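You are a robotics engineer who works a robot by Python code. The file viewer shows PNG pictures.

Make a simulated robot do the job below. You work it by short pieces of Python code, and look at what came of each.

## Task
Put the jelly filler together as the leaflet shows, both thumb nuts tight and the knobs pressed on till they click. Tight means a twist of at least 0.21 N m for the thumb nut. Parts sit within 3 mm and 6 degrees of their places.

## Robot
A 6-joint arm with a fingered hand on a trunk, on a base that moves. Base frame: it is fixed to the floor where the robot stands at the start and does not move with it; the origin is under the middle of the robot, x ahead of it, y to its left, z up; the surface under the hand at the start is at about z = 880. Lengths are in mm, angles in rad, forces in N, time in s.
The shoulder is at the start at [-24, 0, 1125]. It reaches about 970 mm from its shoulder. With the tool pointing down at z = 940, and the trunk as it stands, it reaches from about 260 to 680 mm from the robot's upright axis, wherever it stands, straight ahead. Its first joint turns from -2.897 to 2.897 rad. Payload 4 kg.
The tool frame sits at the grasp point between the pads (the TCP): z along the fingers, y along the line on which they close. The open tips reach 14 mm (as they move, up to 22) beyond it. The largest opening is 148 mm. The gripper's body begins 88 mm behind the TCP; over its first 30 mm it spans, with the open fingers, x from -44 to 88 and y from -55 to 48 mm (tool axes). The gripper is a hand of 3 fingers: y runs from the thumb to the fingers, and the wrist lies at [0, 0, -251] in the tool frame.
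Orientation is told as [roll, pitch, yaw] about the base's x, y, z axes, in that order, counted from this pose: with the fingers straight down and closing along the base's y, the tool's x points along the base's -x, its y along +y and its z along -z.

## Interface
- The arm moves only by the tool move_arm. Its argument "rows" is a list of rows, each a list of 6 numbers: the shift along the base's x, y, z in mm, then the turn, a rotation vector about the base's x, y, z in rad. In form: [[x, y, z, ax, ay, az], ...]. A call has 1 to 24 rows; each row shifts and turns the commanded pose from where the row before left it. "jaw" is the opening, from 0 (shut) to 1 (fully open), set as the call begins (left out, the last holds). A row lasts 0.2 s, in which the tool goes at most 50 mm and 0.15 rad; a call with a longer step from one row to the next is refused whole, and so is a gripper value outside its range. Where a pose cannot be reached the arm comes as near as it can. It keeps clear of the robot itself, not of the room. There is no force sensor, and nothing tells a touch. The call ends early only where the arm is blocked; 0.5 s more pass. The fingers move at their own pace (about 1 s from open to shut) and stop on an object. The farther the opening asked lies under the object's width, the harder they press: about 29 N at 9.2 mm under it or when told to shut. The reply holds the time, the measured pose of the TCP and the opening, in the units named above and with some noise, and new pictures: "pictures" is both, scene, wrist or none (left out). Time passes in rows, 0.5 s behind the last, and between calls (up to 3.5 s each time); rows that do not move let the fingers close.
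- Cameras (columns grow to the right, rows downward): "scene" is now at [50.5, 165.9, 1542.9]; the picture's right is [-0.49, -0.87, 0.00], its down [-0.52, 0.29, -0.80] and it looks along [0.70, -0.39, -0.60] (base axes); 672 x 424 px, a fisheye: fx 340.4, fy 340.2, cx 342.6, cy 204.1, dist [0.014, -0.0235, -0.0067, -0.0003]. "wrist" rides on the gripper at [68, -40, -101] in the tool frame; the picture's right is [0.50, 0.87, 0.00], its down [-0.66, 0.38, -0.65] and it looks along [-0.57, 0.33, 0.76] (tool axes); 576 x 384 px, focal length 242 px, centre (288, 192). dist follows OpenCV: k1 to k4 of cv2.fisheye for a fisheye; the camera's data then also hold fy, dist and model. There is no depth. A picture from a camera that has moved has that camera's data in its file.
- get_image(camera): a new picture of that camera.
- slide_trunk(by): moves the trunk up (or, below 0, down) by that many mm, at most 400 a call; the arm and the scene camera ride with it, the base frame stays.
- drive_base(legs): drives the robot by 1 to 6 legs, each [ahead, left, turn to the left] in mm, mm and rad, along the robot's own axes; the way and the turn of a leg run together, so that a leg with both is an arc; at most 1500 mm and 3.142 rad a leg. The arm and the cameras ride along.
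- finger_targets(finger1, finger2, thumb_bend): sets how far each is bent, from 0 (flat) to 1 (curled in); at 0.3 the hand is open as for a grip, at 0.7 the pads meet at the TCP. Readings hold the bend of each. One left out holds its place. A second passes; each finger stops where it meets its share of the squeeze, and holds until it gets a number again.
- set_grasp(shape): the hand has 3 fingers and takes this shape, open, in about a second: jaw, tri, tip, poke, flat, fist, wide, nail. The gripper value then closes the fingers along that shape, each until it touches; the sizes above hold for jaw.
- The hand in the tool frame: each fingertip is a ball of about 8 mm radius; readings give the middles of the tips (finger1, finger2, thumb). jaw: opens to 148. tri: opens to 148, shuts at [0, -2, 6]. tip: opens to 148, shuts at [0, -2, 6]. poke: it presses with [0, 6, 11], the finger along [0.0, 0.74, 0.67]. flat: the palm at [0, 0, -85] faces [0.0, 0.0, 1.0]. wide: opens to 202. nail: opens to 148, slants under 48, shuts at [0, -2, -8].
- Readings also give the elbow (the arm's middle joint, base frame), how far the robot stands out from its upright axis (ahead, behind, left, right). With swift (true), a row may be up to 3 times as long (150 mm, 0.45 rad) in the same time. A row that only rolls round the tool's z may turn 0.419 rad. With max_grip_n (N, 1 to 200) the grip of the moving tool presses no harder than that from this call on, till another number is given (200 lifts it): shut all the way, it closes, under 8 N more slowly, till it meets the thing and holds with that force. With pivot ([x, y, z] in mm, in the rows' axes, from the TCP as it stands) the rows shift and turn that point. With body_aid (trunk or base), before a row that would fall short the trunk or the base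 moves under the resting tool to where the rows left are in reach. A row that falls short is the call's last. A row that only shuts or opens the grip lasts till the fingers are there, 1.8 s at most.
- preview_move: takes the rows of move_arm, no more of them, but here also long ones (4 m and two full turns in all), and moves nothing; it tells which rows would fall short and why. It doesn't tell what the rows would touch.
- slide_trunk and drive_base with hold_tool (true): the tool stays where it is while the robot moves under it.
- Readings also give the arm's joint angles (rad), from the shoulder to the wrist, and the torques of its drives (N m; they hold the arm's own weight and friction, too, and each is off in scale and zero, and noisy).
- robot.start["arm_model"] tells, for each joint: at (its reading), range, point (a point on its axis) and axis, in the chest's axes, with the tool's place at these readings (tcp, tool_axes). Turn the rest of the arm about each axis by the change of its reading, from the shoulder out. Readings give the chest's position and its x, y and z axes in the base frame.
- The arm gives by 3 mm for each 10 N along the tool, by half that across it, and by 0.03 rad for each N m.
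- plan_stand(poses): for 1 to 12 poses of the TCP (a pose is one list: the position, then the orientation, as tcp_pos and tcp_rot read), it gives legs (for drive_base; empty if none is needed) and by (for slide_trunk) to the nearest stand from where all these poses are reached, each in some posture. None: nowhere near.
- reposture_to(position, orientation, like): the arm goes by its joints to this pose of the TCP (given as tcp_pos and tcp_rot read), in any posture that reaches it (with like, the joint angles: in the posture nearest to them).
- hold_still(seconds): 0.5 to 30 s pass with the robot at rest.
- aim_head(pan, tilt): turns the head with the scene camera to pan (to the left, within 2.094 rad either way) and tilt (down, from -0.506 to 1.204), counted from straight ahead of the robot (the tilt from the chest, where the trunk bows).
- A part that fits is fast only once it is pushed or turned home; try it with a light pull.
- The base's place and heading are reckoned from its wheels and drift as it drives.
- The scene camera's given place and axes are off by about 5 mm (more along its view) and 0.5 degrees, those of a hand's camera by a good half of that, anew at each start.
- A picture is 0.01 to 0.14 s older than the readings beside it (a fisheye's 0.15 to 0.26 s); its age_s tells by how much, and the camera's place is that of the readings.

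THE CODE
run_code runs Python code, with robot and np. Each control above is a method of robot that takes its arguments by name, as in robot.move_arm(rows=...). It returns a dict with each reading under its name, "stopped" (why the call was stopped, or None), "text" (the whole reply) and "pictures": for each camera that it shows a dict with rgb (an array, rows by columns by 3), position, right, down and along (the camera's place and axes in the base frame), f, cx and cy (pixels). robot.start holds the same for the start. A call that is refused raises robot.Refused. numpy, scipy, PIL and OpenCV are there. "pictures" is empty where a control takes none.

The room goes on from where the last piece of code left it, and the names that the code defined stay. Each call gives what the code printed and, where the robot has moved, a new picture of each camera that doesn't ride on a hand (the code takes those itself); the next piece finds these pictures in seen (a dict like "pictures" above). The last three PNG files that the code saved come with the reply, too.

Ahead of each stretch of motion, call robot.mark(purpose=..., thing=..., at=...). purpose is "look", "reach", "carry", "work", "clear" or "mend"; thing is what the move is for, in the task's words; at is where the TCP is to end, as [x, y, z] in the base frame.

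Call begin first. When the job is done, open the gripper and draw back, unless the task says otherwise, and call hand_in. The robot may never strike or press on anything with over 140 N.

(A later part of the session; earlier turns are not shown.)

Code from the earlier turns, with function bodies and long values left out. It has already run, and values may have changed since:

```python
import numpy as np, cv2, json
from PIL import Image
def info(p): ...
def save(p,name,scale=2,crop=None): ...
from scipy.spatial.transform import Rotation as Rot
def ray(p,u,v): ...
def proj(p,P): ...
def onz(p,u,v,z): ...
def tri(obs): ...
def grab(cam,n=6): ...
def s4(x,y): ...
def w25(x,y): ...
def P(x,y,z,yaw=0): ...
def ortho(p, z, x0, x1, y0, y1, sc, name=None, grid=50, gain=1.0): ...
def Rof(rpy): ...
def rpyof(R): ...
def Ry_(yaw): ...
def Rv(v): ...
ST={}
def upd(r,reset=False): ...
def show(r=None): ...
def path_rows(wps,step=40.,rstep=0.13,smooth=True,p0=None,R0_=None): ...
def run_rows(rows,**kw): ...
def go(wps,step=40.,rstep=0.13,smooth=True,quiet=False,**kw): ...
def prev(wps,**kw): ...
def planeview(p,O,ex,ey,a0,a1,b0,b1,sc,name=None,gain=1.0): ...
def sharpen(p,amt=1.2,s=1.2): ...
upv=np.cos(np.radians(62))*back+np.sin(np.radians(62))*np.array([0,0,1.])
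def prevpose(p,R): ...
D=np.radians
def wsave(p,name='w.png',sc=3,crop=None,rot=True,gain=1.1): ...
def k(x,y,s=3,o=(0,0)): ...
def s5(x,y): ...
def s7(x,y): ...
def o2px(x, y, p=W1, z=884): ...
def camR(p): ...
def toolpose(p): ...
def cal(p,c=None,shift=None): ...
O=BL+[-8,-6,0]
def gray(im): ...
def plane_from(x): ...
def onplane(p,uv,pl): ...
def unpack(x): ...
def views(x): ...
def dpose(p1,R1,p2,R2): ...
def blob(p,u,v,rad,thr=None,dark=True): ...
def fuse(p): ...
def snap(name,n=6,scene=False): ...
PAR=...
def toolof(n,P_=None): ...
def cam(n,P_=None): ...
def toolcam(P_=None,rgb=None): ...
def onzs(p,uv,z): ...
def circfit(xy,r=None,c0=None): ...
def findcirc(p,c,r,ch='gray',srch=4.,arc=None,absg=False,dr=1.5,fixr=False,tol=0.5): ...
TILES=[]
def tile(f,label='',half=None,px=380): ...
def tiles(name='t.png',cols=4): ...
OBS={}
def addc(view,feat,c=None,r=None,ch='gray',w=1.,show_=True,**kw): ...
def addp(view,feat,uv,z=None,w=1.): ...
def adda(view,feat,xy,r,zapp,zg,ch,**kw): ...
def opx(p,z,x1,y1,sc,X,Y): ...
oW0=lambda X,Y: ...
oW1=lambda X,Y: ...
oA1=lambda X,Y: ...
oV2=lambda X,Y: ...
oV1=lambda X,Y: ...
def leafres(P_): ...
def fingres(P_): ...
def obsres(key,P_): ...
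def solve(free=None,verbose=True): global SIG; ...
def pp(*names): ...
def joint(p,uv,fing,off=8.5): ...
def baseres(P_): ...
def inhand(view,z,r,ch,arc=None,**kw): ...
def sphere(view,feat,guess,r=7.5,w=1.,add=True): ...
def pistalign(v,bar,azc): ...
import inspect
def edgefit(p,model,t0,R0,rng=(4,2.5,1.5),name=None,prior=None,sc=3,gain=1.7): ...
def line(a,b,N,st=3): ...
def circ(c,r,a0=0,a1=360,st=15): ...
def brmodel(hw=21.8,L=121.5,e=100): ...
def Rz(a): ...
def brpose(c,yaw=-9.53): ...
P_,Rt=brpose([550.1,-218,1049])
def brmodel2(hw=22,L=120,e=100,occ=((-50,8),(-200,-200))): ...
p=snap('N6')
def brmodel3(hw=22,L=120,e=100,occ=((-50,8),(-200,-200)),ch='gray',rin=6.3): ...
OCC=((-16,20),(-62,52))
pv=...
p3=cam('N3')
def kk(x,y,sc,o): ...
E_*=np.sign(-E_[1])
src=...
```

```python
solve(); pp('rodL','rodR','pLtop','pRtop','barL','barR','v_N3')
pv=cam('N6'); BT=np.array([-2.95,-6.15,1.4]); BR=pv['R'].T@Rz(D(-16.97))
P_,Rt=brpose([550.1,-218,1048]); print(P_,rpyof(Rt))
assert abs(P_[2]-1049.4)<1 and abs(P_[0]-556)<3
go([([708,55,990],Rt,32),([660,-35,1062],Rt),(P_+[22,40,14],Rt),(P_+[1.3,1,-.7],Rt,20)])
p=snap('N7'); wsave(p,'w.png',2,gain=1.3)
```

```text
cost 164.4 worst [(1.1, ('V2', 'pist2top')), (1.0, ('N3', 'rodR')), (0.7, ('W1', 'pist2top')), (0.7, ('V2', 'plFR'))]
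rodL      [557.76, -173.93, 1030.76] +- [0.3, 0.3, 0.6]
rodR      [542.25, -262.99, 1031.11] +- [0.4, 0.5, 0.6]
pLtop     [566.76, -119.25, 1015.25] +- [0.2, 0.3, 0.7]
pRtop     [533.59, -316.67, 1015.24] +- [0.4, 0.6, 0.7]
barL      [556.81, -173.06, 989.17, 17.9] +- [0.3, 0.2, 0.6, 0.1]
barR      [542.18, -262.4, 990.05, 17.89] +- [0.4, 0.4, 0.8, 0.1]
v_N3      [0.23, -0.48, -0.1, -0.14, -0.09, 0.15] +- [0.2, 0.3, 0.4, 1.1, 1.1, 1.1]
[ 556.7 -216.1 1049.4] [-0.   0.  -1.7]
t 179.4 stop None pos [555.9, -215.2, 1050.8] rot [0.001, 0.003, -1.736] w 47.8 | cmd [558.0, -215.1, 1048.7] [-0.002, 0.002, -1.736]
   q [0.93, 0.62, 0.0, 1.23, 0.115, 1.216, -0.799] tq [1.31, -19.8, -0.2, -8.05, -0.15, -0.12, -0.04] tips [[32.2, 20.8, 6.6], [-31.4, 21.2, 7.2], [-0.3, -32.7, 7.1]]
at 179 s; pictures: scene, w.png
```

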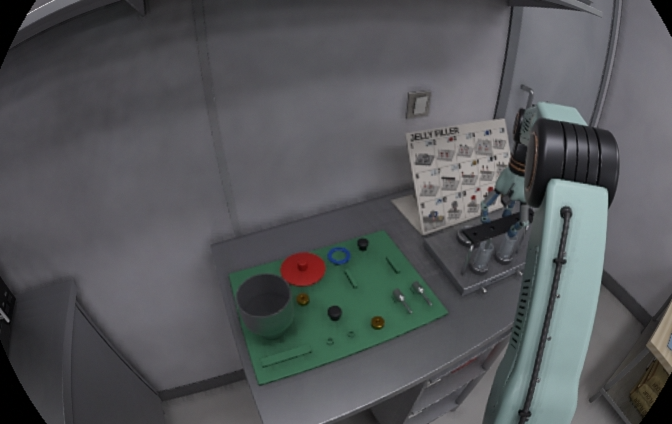

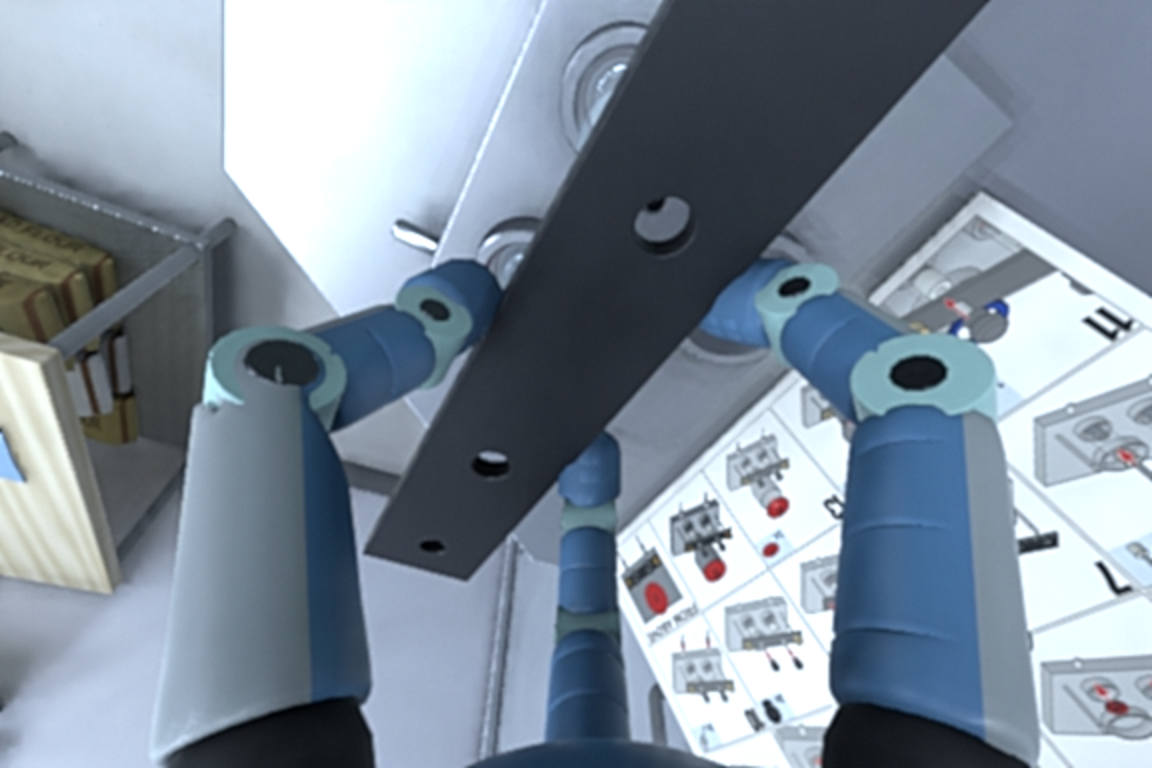

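```python
def brcheck(v,name=None):
    p=cam(v); t_,R_,e_,n_=edgefit(p,brmodel3(occ=OCC),p['T']+p['R']@BT,p['R']@BR,rng=(3,2,1.5),name=name)
    print(v,'T',p['T'].round(2).tolist(),'bridge',t_.round(2).tolist(),np.degrees(Rot.from_matrix(R_).as_euler('xyz')).round(2).tolist(),round(e_,3),'inhand',(p['R'].T@(t_-p['T'])).round(2).tolist())
    for s,nm in[(100,'pLtop'),(45,'rodL'),(-45,'rodR'),(-100,'pRtop')]:
        h=R_@[0,s,-8]+t_; print('  ',nm,'hole-pin',(h-PAR[nm][:3]).round(2).tolist())
    return t_,R_
f=addc('N7','sL',ch='gray',srch=2,arc=[(100,250)],absg=True,dr=.5)
wsave(p,'w.png',12,crop=(305,85,360,140),gain=1.6)
print((proj(p,PAR['rodL'][:3])+.5-[305,85])*12)
tiles(); brcheck('N7')
```

```text
[279.2 207.5]
N7 T [555.79, -215.28, 1050.39] bridge [549.39, -217.24, 1048.28] [0.03, 0.95, -9.38] 0.432 inhand [-3.0, -5.99, 2.11]
   pLtop hole-pin [-1.2, 0.69, 25.08]
   rodL hole-pin [-1.17, 1.11, 9.55]
   rodR hole-pin [-0.32, 1.37, 9.14]
   pRtop hole-pin [-0.62, 0.79, 24.98]
at 179 s; pictures: w.png, t.png
```

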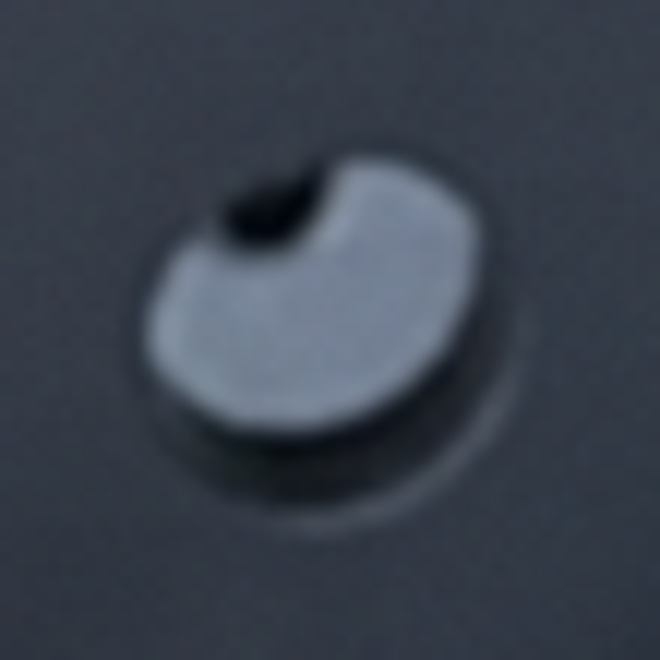

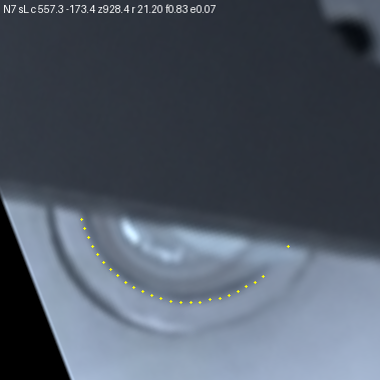

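```python
OBS.pop(('N7','sL'))
c=ST['cp']+[0.7,-0.9,0]; Rn=Rz(D(-0.1))@ST['cR']
go([(np.r_[c[:2],1041],Rn,4),(np.r_[c[:2],1026.5],None,2.5)],smooth=False)
p=snap('N8'); brcheck('N8'); wsave(p,'w.png',5,crop=(170,70,380,300),gain=1.6)
```

```text
t 181.4 stop None pos [557.6, -216.7, 1028.9] rot [0.0, 0.003, -1.737] w 47.8 | cmd [558.7, -216.0, 1026.5] [-0.002, 0.002, -1.738]
   q [0.925, 0.642, 0.0, 1.253, 0.115, 1.169, -0.798] tq [1.87, -18.22, 0.0, -7.07, -0.09, 0.01, -0.03] tips [[32.2, 20.8, 6.6], [-31.4, 21.2, 7.2], [-0.3, -32.7, 7.1]]
N8 T [557.46, -216.53, 1029.07] bridge [551.07, -218.56, 1027.18] [-0.2, 1.09, -9.5] 0.427 inhand [-3.06, -5.97, 1.89]
   pLtop hole-pin [0.65, -0.68, 3.58]
   rodL hole-pin [0.57, -0.25, -11.73]
   rodR hole-pin [1.24, 0.05, -11.78]
   pRtop hole-pin [0.83, -0.52, 4.29]
at 181 s; pictures: scene, w.png
```

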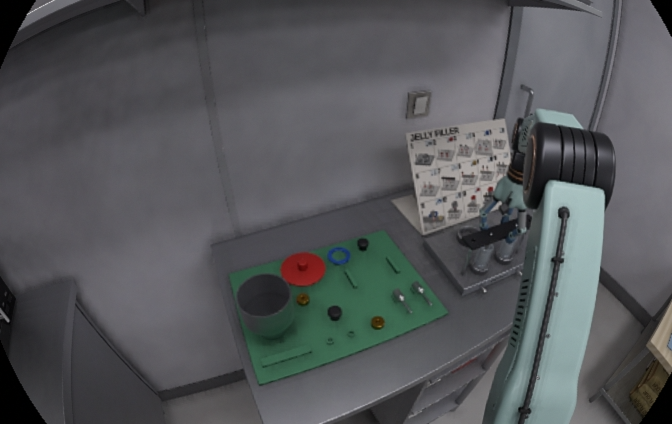

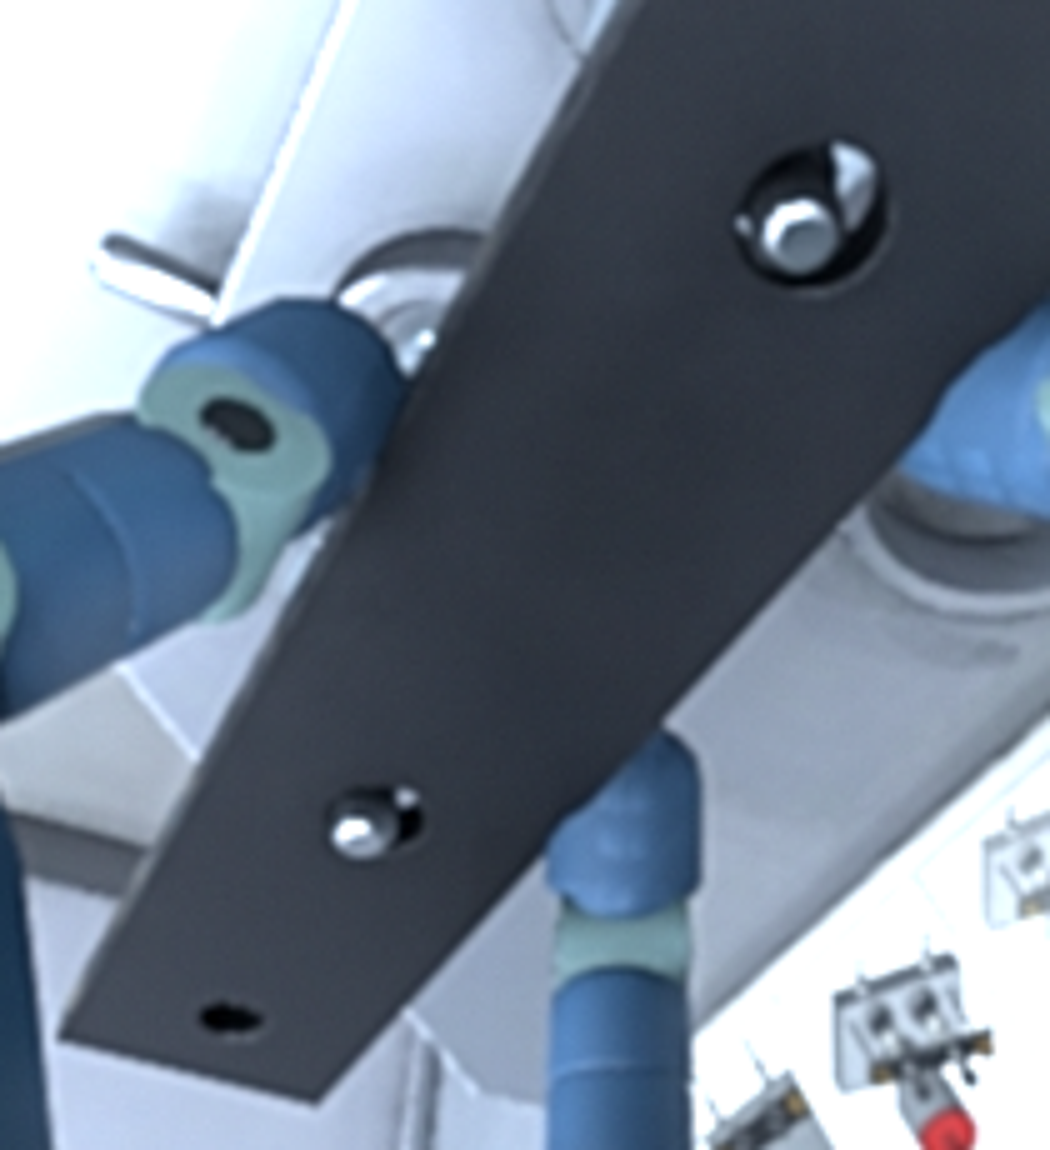

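```python
ims=[]
for c_ in (PAR['rodL'],PAR['rodR']):
    for z in (1027.2,1031):
        ims.append(ortho(p,z,c_[0]-12,c_[0]+12,c_[1]-12,c_[1]+12,16,grid=2,gain=1.4))
big=Image.new('RGB',(384*4,384))
for i,im in enumerate(ims): big.paste(im,(i*384,0))
big.save('o.png')
```

```text
at 181 s; pictures: o.png
```

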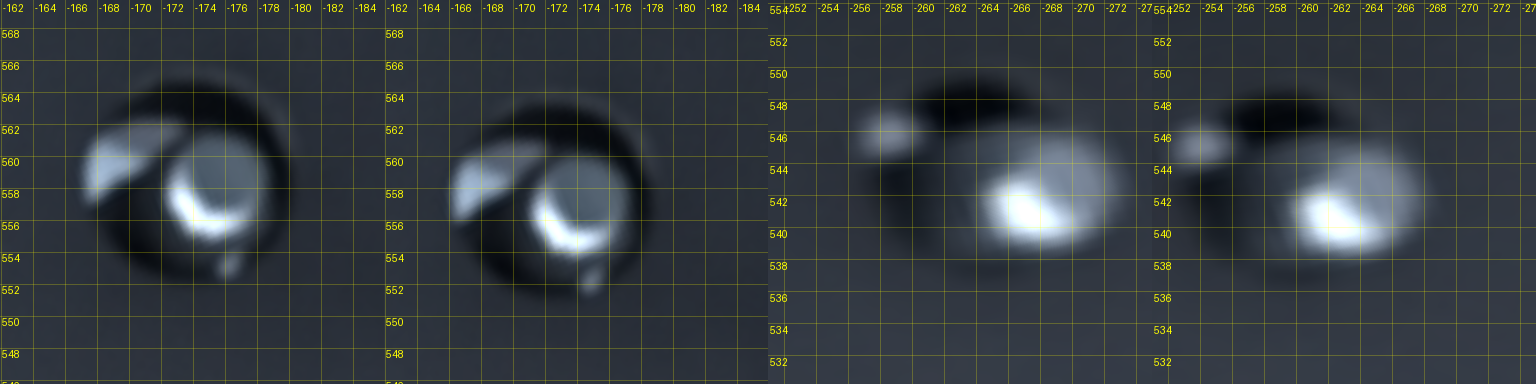

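```python
c=ST['cp']+[-0.8,0.4,0]
go([(np.r_[c[:2],1025],None,4),(np.r_[c[:2],1014],None,2.2)],smooth=False)
p=snap('N9'); brcheck('N9'); wsave(p,'w.png',5,crop=(170,70,380,300),gain=1.6)
```

```text
t 182.9 stop None pos [556.7, -216.8, 1013.8] rot [0.0, 0.005, -1.737] w 47.0 | cmd [557.9, -215.6, 1014.0] [-0.002, 0.002, -1.738]
   q [0.923, 0.653, 0.0, 1.276, 0.117, 1.138, -0.801] tq [2.1, -20.91, -0.09, -7.48, -0.05, -0.12, -0.04] tips [[32.0, 19.9, 6.9], [-32.6, 20.1, 7.3], [-0.3, -32.7, 7.1]]
N9 T [556.67, -216.18, 1014.72] bridge [550.69, -217.82, 1015.22] [0.11, 7.48, -9.45] 0.33 inhand [-2.61, -5.63, -0.5]
   pLtop hole-pin [-0.65, 0.25, -7.77]
   rodL hole-pin [-0.7, 0.68, -23.39]
   rodR hole-pin [0.01, 0.96, -23.92]
   pRtop hole-pin [-0.37, 0.39, -8.15]
at 183 s; pictures: scene, w.png
```

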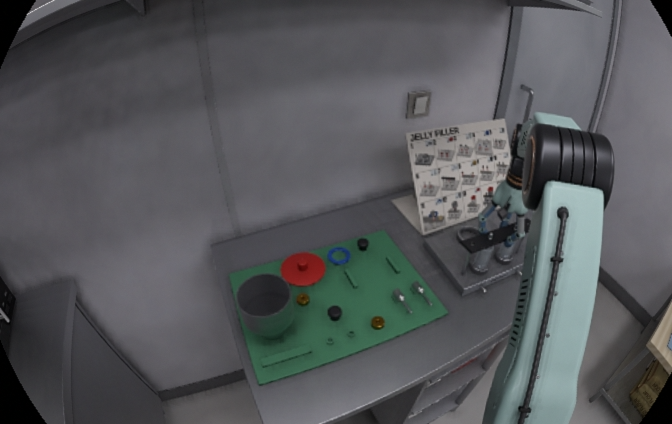

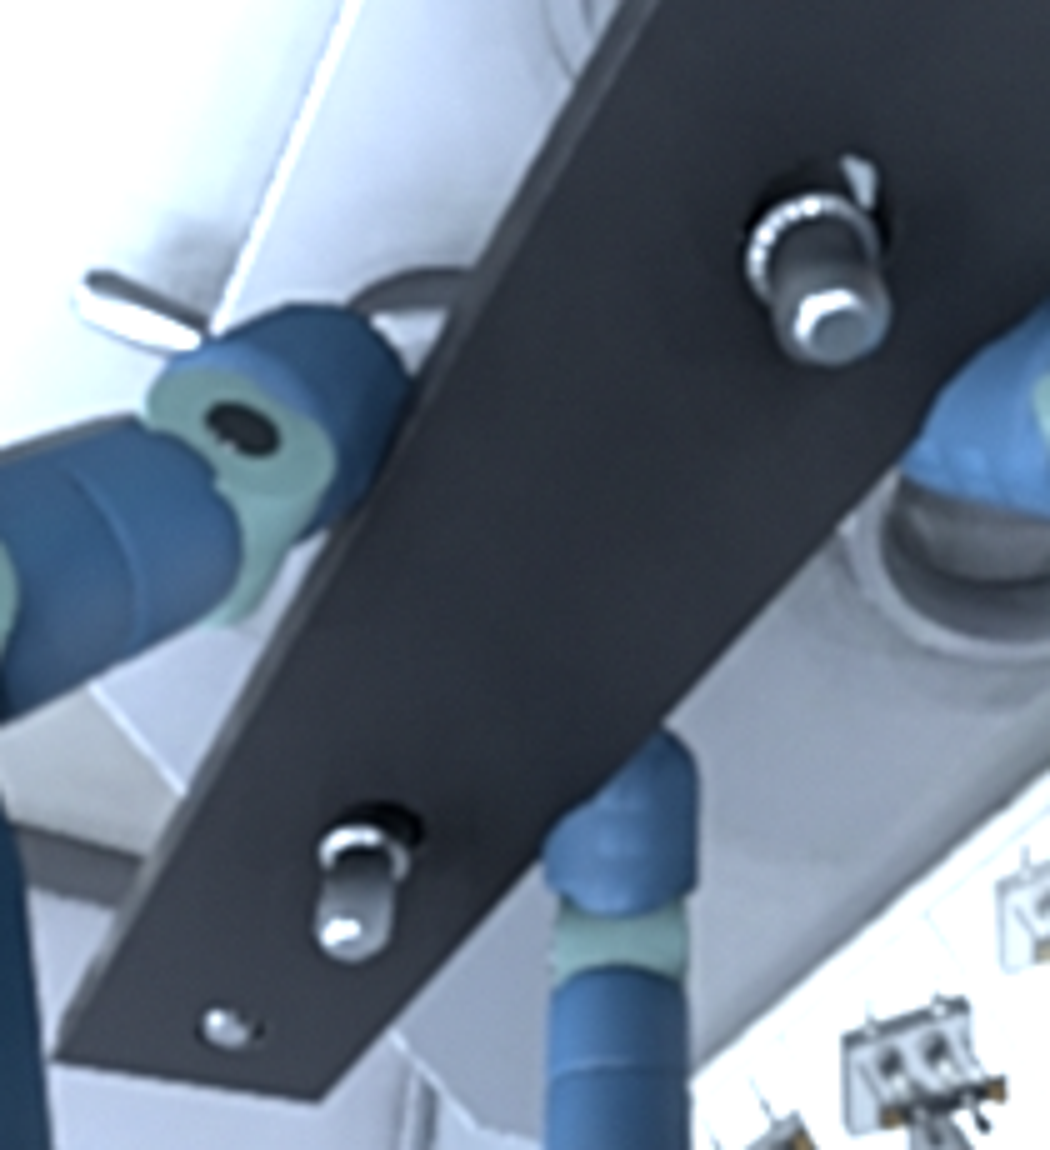

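```python
t9,R9=brcheck('N9'); p=cam('N9'); BT=p['R'].T@(t9-p['T']); BR=p['R'].T@R9
ax=R9[:,1]; dR=Rv(-ax*D(6.6)); piv=t9+[0,0,-4]
Rn=dR@ST['cR']; c=ST['cp']+(dR@(p['T']-piv)+piv-p['T'])
print(c)
go([(c+[0,0,-2],Rn,2),(c+[0,0,-11],None,3)],rstep=.04,smooth=False)
p=snap('N10'); brcheck('N10'); wsave(p,'w.png',5,crop=(170,70,380,300),gain=1.6)
```

```text
N9 T [556.67, -216.18, 1014.72] bridge [550.69, -217.82, 1015.22] [0.11, 7.48, -9.45] 0.33 inhand [-2.61, -5.63, -0.5]
   pLtop hole-pin [-0.65, 0.25, -7.77]
   rodL hole-pin [-0.7, 0.68, -23.39]
   rodR hole-pin [0.01, 0.96, -23.92]
   pRtop hole-pin [-0.37, 0.39, -8.15]
[ 557.4 -215.5 1014.6]
t 184.4 stop None pos [556.4, -216.5, 1005.1] rot [0.109, 0.006, -1.736] w 46.9 | cmd [557.4, -215.5, 1003.6] [0.113, 0.002, -1.738]
   q [0.955, 0.614, 0.0, 1.388, 0.223, 0.998, -0.894] tq [2.06, -19.59, -0.29, -7.53, 0.03, -0.2, -0.07] tips [[32.0, 19.9, 6.9], [-32.6, 20.1, 7.3], [-0.3, -32.7, 7.1]]
N10 T [556.56, -216.25, 1005.35] bridge [550.38, -218.99, 1004.94] [0.26, 0.56, -9.43] 0.319 inhand [-3.73, -5.65, -0.22]
   pLtop hole-pin [-0.06, -1.05, -17.85]
   rodL hole-pin [-0.08, -0.62, -33.61]
   rodR hole-pin [0.68, -0.35, -34.38]
   pRtop hole-pin [0.33, -0.92, -18.76]
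at 184 s; pictures: scene, w.png
```

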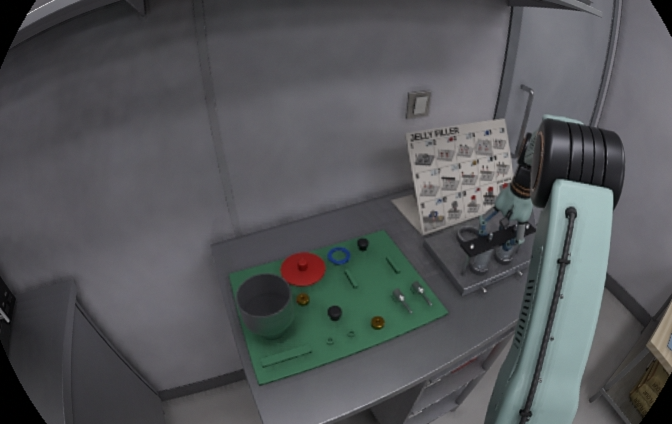

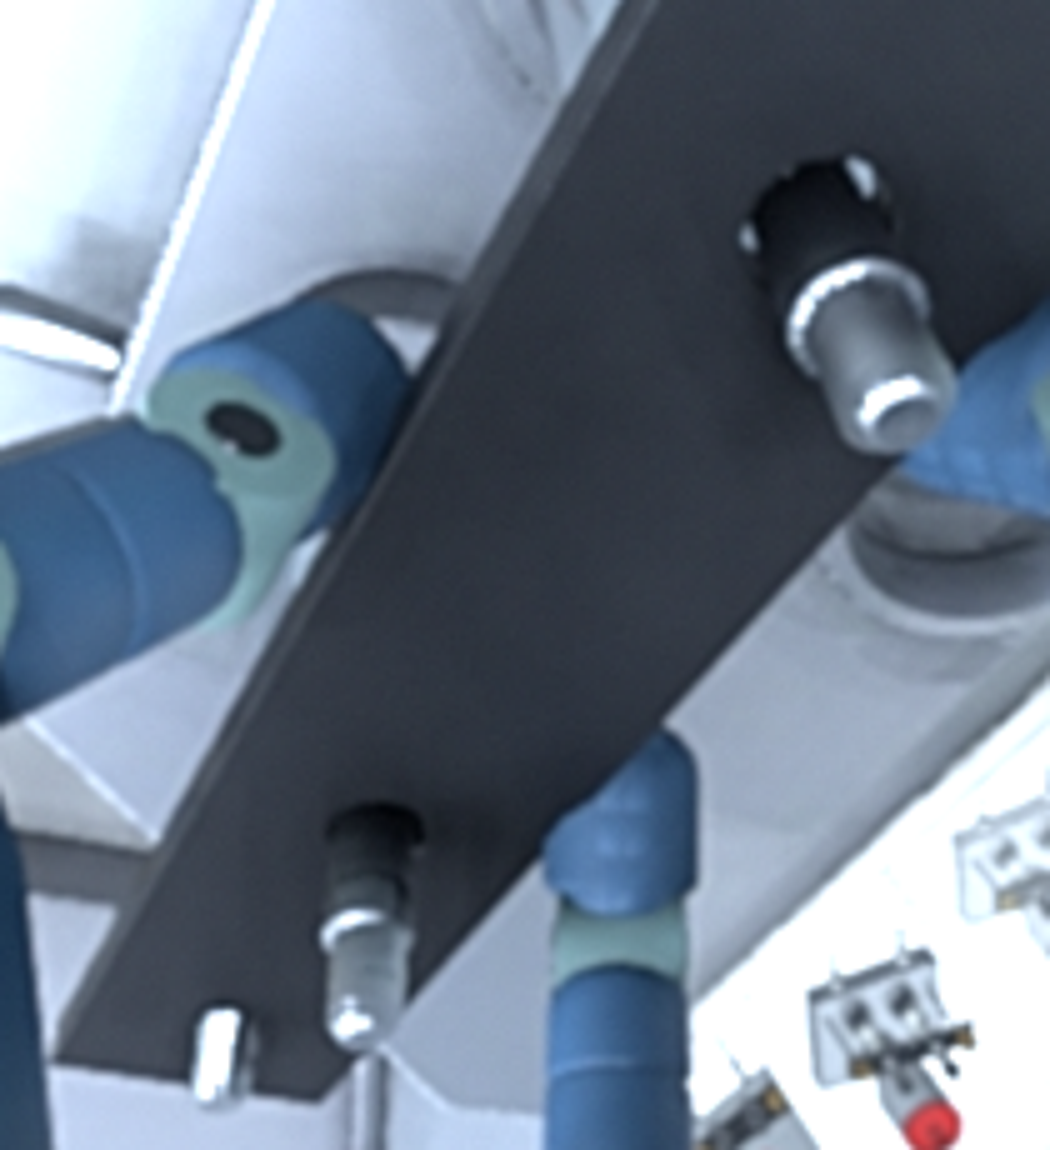

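```python
go([(ST['cp']+[0,0.4,-7.2],None,2.5)],smooth=False)
p=snap('N11'); brcheck('N11')
robot.mark(purpose='clear',thing='bridge',at=[560,-205,1065])
go([(ST['cp'],None)],smooth=False,jaw=76/148,quiet=True)
go([(ST['cp']+[0,0,14],None,14),([558,-205,1066],Ry_(D(-99.5)),28)],smooth=False)
p=snap('N12'); wsave(p,'w.png',2,gain=1.3)
```

```text
t 185.2 stop None pos [555.7, -215.8, 998.5] rot [0.109, 0.006, -1.736] w 46.5 | cmd [557.4, -215.1, 996.4] [0.113, 0.002, -1.738]
   q [0.953, 0.62, 0.0, 1.4, 0.227, 0.983, -0.895] tq [1.67, -17.49, -0.08, -6.58, -0.03, -0.16, -0.11] tips [[32.0, 19.9, 6.9], [-32.6, 20.1, 7.3], [-0.3, -32.7, 7.1]]
N11 T [555.75, -215.82, 998.51] bridge [549.33, -220.48, 998.05] [0.18, 0.21, -9.28] 0.273 inhand [-5.65, -5.57, -0.18]
   pLtop hole-pin [-1.31, -2.51, -24.88]
   rodL hole-pin [-1.19, -2.11, -40.57]
   rodR hole-pin [-0.2, -1.87, -41.21]
   pRtop hole-pin [-0.41, -2.47, -25.52]
t 187.7 stop None pos [556.2, -205.8, 1066.6] rot [0.0, -0.002, -1.738] w 76.6 | cmd [558.0, -205.0, 1066.0] [0.0, 0.0, -1.737]
   q [0.922, 0.581, 0.0, 1.25, 0.11, 1.232, -0.785] tq [1.36, -18.71, 0.02, -7.51, -0.06, 0.03, -0.01] tips [[40.0, 23.4, 5.5], [-41.7, 23.0, 5.5], [-0.1, -46.3, 6.7]]
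at 188 s; pictures: scene, w.png
```

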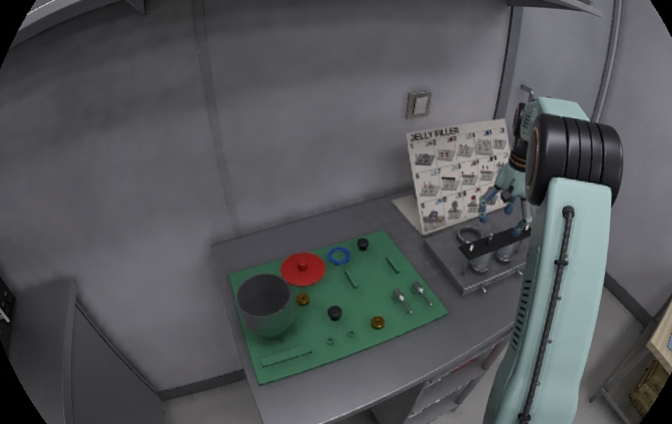

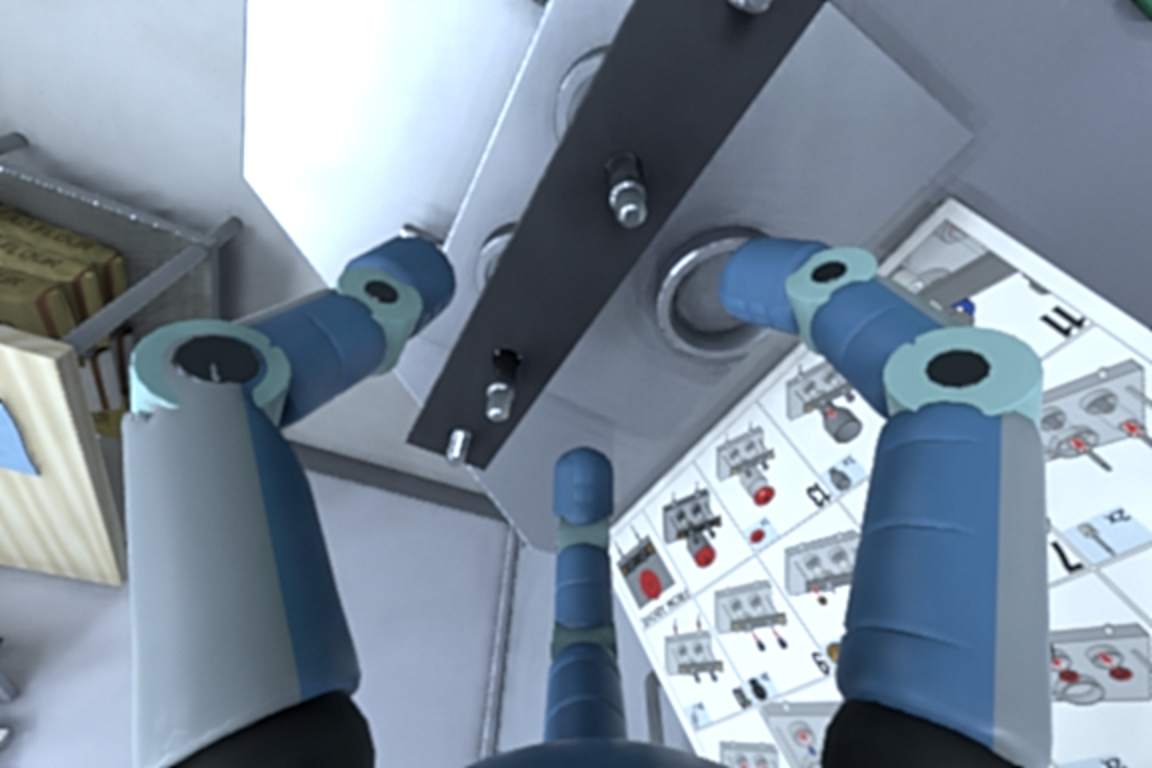

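```python
def bredges(hw=22,L=120,occ=((-200,-200),(-200,-200)),ymax=95):
    m=[(*line([-20,-L,0],[20,-L,0],[0,-1,0]),'gray',-1)]
    for s,(a,b) in zip((-1,1),occ):
        z=-8 if s<0 else 0
        P_,N_=line([s*hw,-L,z],[s*hw,ymax,z],[s,0,0]); ok=(P_[:,1]<a)|(P_[:,1]>b); m.append((P_[ok],N_[ok],'gray',-1))
    return m
t_,R_,e_,n_=edgefit(p,bredges(),[550,-218,998],Rz(D(-9.5)),rng=(3,2,1.5),prior=np.array([3,3,3,.05,.05,.05]))
print(t_.round(2),np.degrees(Rot.from_matrix(R_).as_euler('xyz')).round(2),e_,n_)
print(PAR['nut1'],PAR['nut2'])
robot.mark(purpose='reach',thing='thumb nut',at=[570,140,906])
go([([563,-70,1066],Ry_(D(-62))),([570,90,1005],Ry_(D(0))),([570,139.7,950],Ry_(D(30)))],rstep=.148,jaw=46/148,max_grip_n=200)
p=snap('P1'); wsave(p,'w.png',2,gain=1.3)
```

```text
[ 549.2 -221.8  996.1] [ 0.7 -0.2 -9.5] 0.19345551130548921 146
[570.2 139.6 902.1  14.7] [712.7 255.8 902.   15. ]
t 191.5 stop None pos [569.9, 138.7, 949.6] rot [-0.004, 0.005, 0.53] w 44.8 | cmd [570.0, 139.7, 950.0] [0.0, 0.0, 0.524]
   q [0.298, 0.262, 0.0, 2.122, 0.056, 0.632, -2.438] tq [1.23, -13.16, -0.24, -5.1, -0.05, -0.12, -0.09] tips [[26.4, 14.9, 5.6], [-26.3, 14.7, 6.0], [0.6, -30.6, 5.3]]
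at 192 s; pictures: scene, w.png
```

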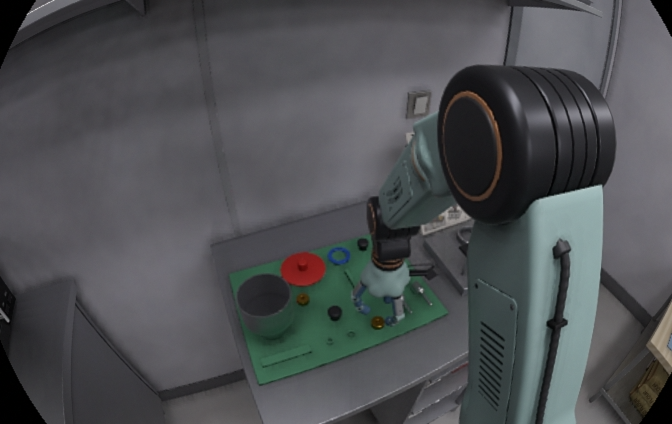

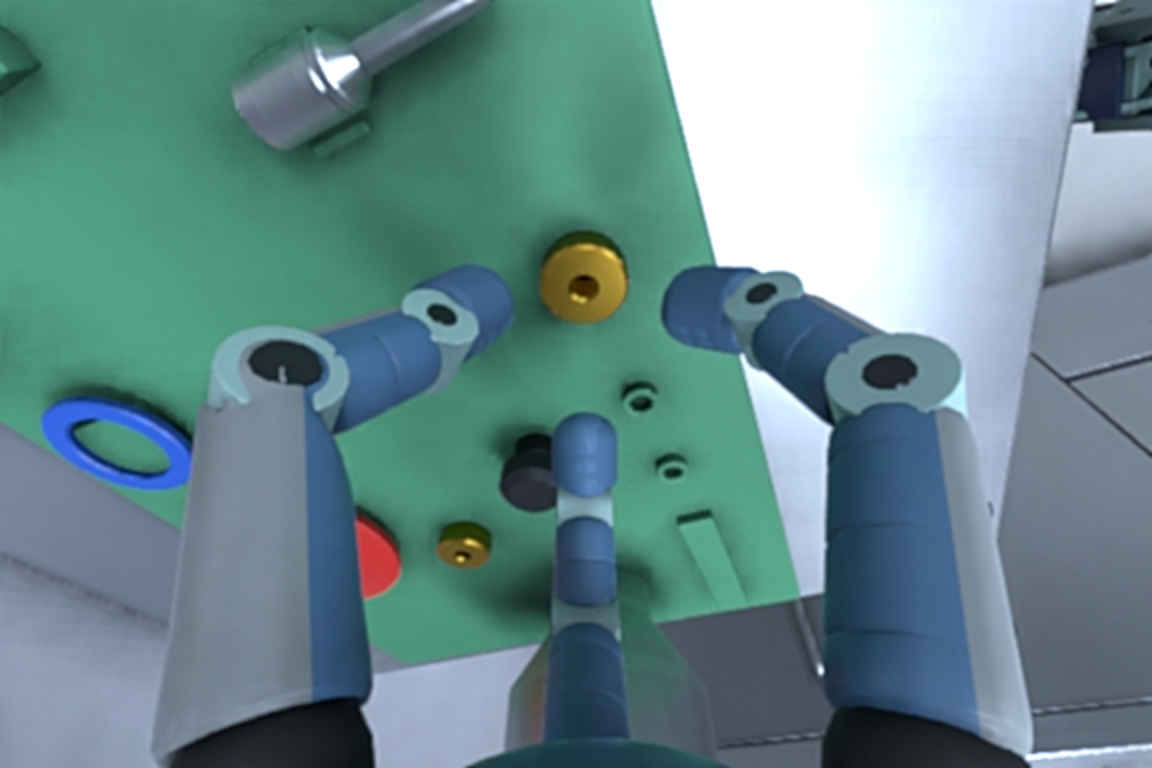

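```python
wsave(p,'w.png',10,crop=(255,105,330,175),gain=1.4)
f=addc('P1','nut1',ch='yellow',srch=3,arc=[(-30,150)]); print(f['c'],f['r'])
f=findcirc(p,np.r_[f['c'][:2],889],15,'yellow',srch=3,arc=[(170,310)],absg=True); tile(f,'foot'); print(f['c'],f['r'])
f=findcirc(p,PAR['nut1'][:3],4.5,'dark',srch=3); tile(f,'hole'); print(f['c'],f['r']); tiles()
tc=toolcam()
def onplane_t(uv,az,off):
    d=ray(tc,*uv); nrm=np.array([-np.sin(D(az)),np.cos(D(az)),0]); s=(off-tc['position']@nrm)/(d@nrm); q=tc['position']+s*d
    return round(q@[np.cos(D(az)),np.sin(D(az)),0],1),round(q[2],1)
for off in (9,11,13):
    print(off,'finger1 hubs',onplane_t(k(762,293,2),30,-off),onplane_t(k(890,372,2),30,-off),'thumb',onplane_t(k(441,315,2),-90,off),onplane_t(k(286,364,2),-90,off))
```

```text
[570.2 138.8 902.1] 14.77296759210943
[573.4 145.4 889. ] 16.719007272165577
[569.4 139.3 902.1] 4.294903952344934
9 finger1 hubs (np.float64(46.2), np.float64(-9.6)) (np.float64(56.4), np.float64(-41.2)) thumb (np.float64(39.9), np.float64(-14.0)) (np.float64(57.7), np.float64(-41.4))
11 finger1 hubs (np.float64(45.9), np.float64(-12.4)) (np.float64(55.9), np.float64(-42.9)) thumb (np.float64(40.0), np.float64(-16.8)) (np.float64(57.3), np.float64(-43.2))
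13 finger1 hubs (np.float64(45.7), np.float64(-15.2)) (np.float64(55.3), np.float64(-44.7)) thumb (np.float64(40.1), np.float64(-19.5)) (np.float64(56.8), np.float64(-45.0))
at 192 s; pictures: w.png, t.png
```

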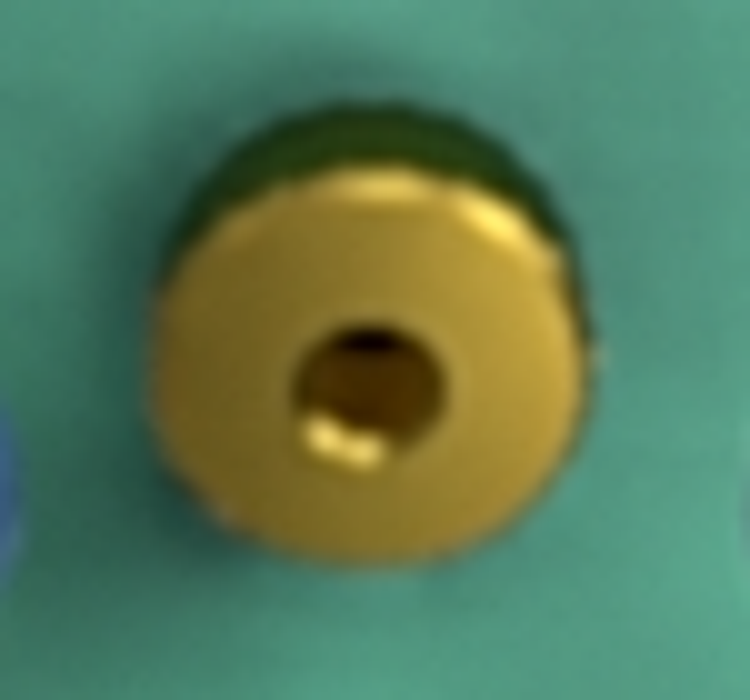

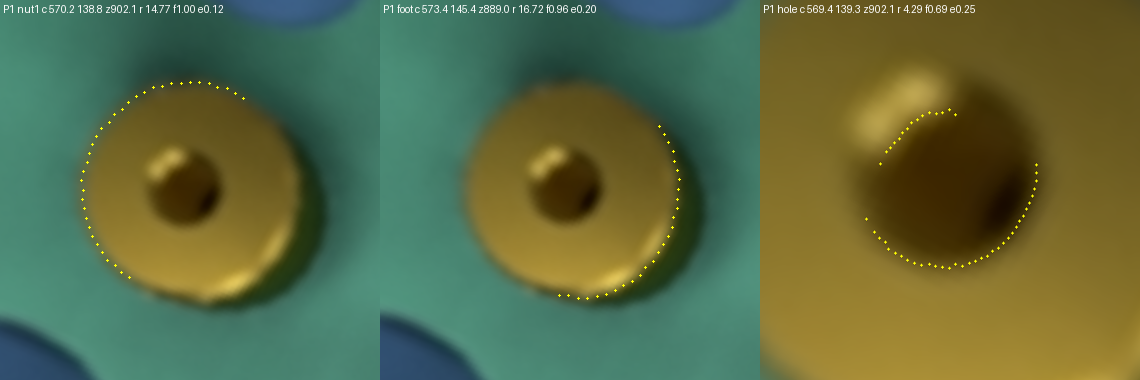

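```python
go([([570.5,139.9,918],None,20),([570.5,139.9,905.3],None,6)],smooth=False)
go([(ST['cp'],None)],smooth=False,jaw=23/148)
p=snap('P2')
robot.mark(purpose='carry',thing='thumb nut onto the left post',at=[567,-119,1030])
go([(ST['cp']+[0,0,12],None,6),([570,125,960],None,25)],smooth=False)
p=snap('P3'); wsave(p,'w.png',6,crop=(220,130,365,250),gain=1.4)
for v in('P2','P3'):
    f=inhand(v,3.5,4.7,'dark',srch=3); print(f['tool'],f['r'])
tiles()
```

```text
t 192.9 stop None pos [569.5, 139.1, 906.1] rot [-0.003, 0.003, 0.525] w 44.8 | cmd [570.5, 139.9, 905.3] [0.0, 0.0, 0.524]
   q [0.295, 0.358, 0.0, 2.142, 0.07, 0.517, -2.447] tq [0.34, -13.62, -0.09, -4.52, -0.1, -0.13, -0.05] tips [[26.4, 14.9, 5.6], [-26.3, 14.7, 6.0], [0.6, -30.6, 5.3]]
t 194.2 stop None pos [569.5, 139.1, 905.7] rot [-0.003, 0.003, 0.525] w 27.2 | cmd [570.5, 139.9, 905.3] [0.0, 0.0, 0.524]
   q [0.295, 0.358, 0.0, 2.142, 0.07, 0.517, -2.447] tq [0.36, -13.76, 0.14, -4.89, -0.11, -0.11, -0.1] tips [[16.3, 9.1, 4.7], [-17.8, 10.8, 5.0], [0.1, -19.3, 5.5]]
t 195.5 stop None pos [569.3, 124.2, 961.6] rot [-0.003, 0.002, 0.525] w 27.2 | cmd [570.0, 125.0, 960.0] [0.0, 0.0, 0.524]
   q [0.335, 0.248, 0.0, 2.103, 0.065, 0.667, -2.477] tq [-0.21, -12.55, -0.09, -5.99, -0.18, -0.1, 0.01] tips [[15.6, 8.7, 4.8], [-17.8, 10.8, 5.0], [0.1, -19.3, 5.5]]
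[-0.3  1.3  3.5] 4.239062280776581
[-0.7  0.6  3.5] 4.100052746822772
at 196 s; pictures: scene, w.png, t.png
```

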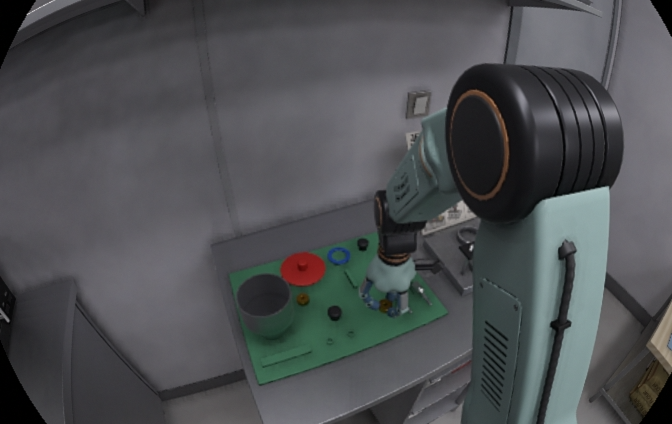

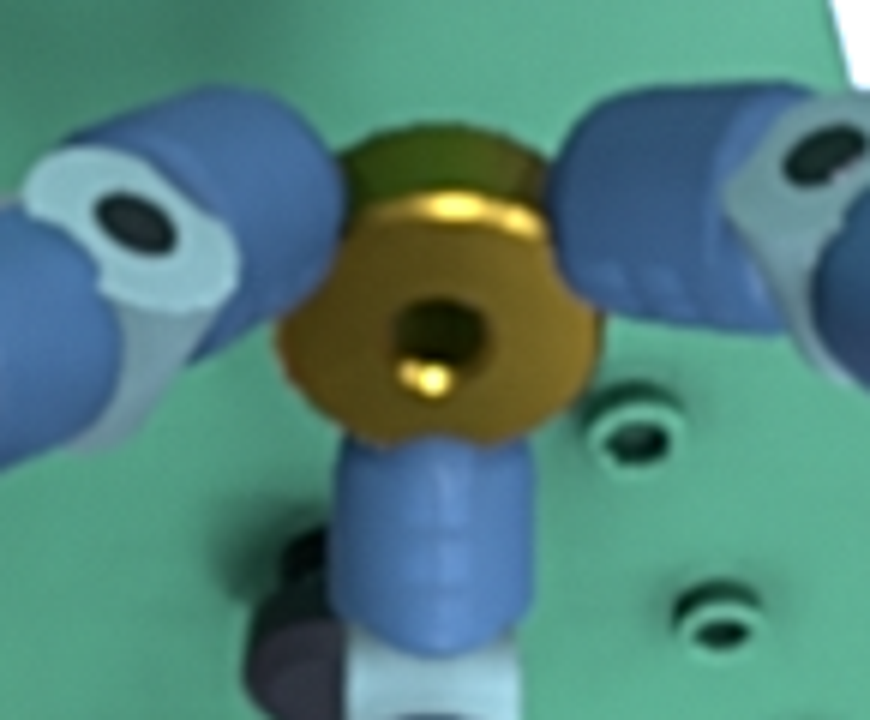

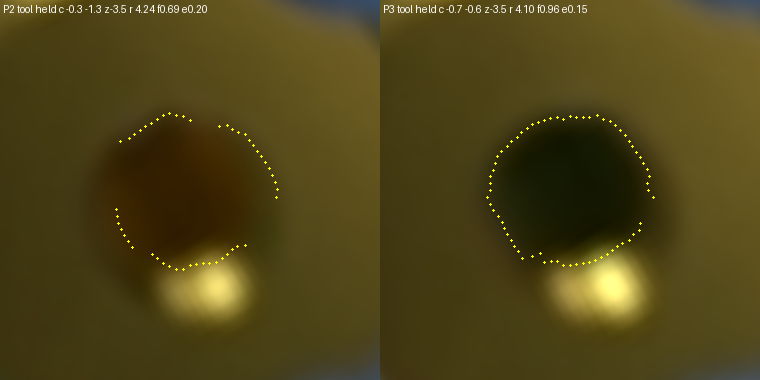

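```python
def nutin(v,z=3):
    f=inhand(v,z,14.9,'red',arc=[(-112,-68),(128,172)],srch=3,fixr=True); print('top',f['tool'].round(2))
    g=inhand(v,z+11.5,14.9,'notgreen',arc=[(5,55)],srch=3,fixr=True,absg=True); print('foot',g['tool'].round(2))
    return f['tool']
nt=nutin('P3'); tiles()
Rn=Ry_(D(33)); off=Rn@np.r_[nt[:2],0]; print(off)
tgt=np.r_[PAR['pLtop'][:2]-off[:2]+[1.0,0.8],1037]
go([([569,20,1035],Rn),([568,-85,1047],None),(tgt,None,18)])
p=snap('P4'); wsave(p,'w.png',4,crop=(180,40,400,260),gain=1.4)
```

```text
top [-0.5  0.3  3. ]
foot [-0.4  0.1 14.5]
[0.2 0.5 0. ]
t 197.9 stop None pos [566.5, -118.7, 1038.5] rot [0.0, -0.001, 0.576] w 27.3 | cmd [567.5, -119.0, 1037.0] [0.0, 0.0, 0.576]
   q [0.803, 0.443, 0.0, 1.553, 0.112, 1.054, -2.998] tq [1.08, -17.23, -0.05, -7.2, -0.19, -0.19, 0.02] tips [[15.6, 8.7, 4.8], [-17.8, 10.8, 5.0], [0.1, -19.3, 5.5]]
at 198 s; pictures: scene, t.png, w.png
```

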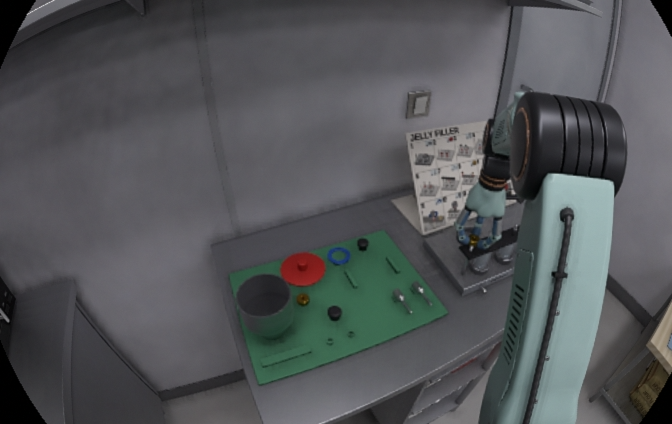

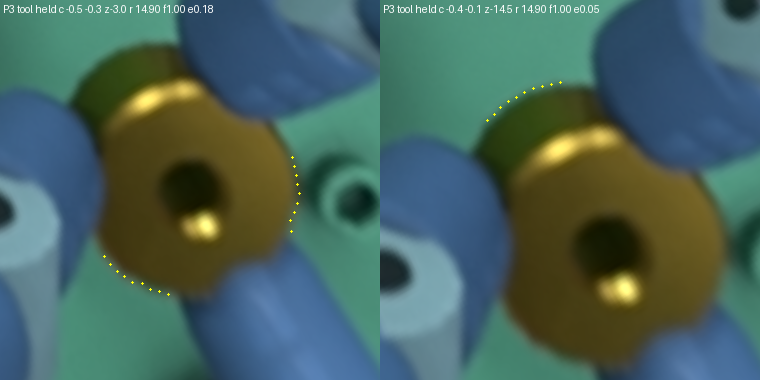

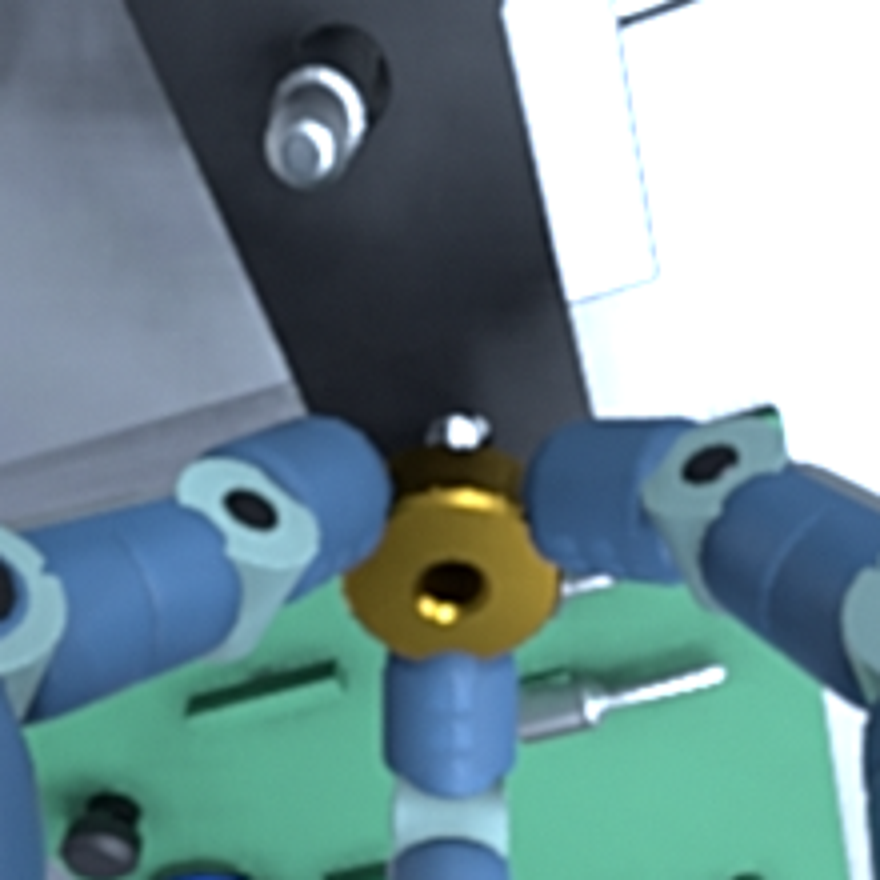

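```python
print(p['T'], (proj(p,np.array([PAR['rodL'][:3],np.r_[PAR['pLtop'][:2],998]]))+.5-[180,40])*4)
ims=[ortho(p,998,552,582,-134,-104,14,grid=2,gain=1.3),ortho(p,1030.8,543,573,-189,-159,14,grid=2,gain=1.3)]
big=Image.new('RGB',(840,420)); [big.paste(im,(i*420,0)) for i,im in enumerate(ims)]; big.save('o.png')
nt=nutin('P4'); TILES.clear(); print(p['T']+p['R']@nt)
```

```text
[ 566.3 -119.3 1038.5] [[293.1 147.3]
 [449.1 434.5]]
top [-0.5  0.3  3. ]
foot [-0.4  3.4 14.5]
[ 566.6 -118.8 1035.5]
at 198 s; pictures: o.png
```

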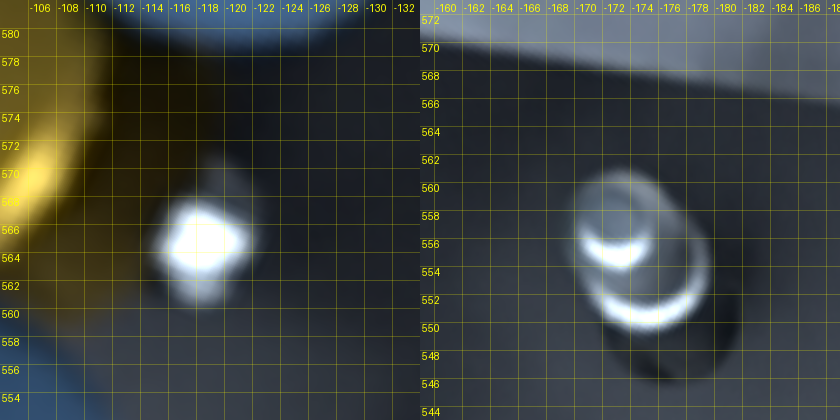

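```python
robot.mark(purpose='work',thing='thumb nut on the left post',at=[567,-119,1016])
c=ST['cp'].copy(); c[1]-=0.2
go([(np.r_[c[:2],1031],None,3),(np.r_[c[:2],1025],None,1.5)],smooth=False)
p=snap('P5'); wsave(p,'w.png',6,crop=(220,130,365,250),gain=1.4); print(p['T']); nt=nutin('P5'); TILES.clear()
```

```text
t 199.6 stop None pos [566.1, -120.8, 1026.3] rot [0.001, -0.003, 0.574] w 27.2 | cmd [567.5, -119.2, 1025.0] [0.0, 0.0, 0.576]
   q [0.799, 0.459, 0.0, 1.567, 0.112, 1.026, -2.997] tq [0.1, -16.95, -0.42, -7.58, 0.45, -0.47, 0.01] tips [[15.6, 10.3, 5.2], [-17.8, 10.8, 5.0], [0.1, -19.3, 5.5]]
[ 566.6 -119.9 1026.3]
top [-0.3  0.2  3. ]
foot [-0.8  0.4 14.5]
at 200 s; pictures: scene, w.png
```

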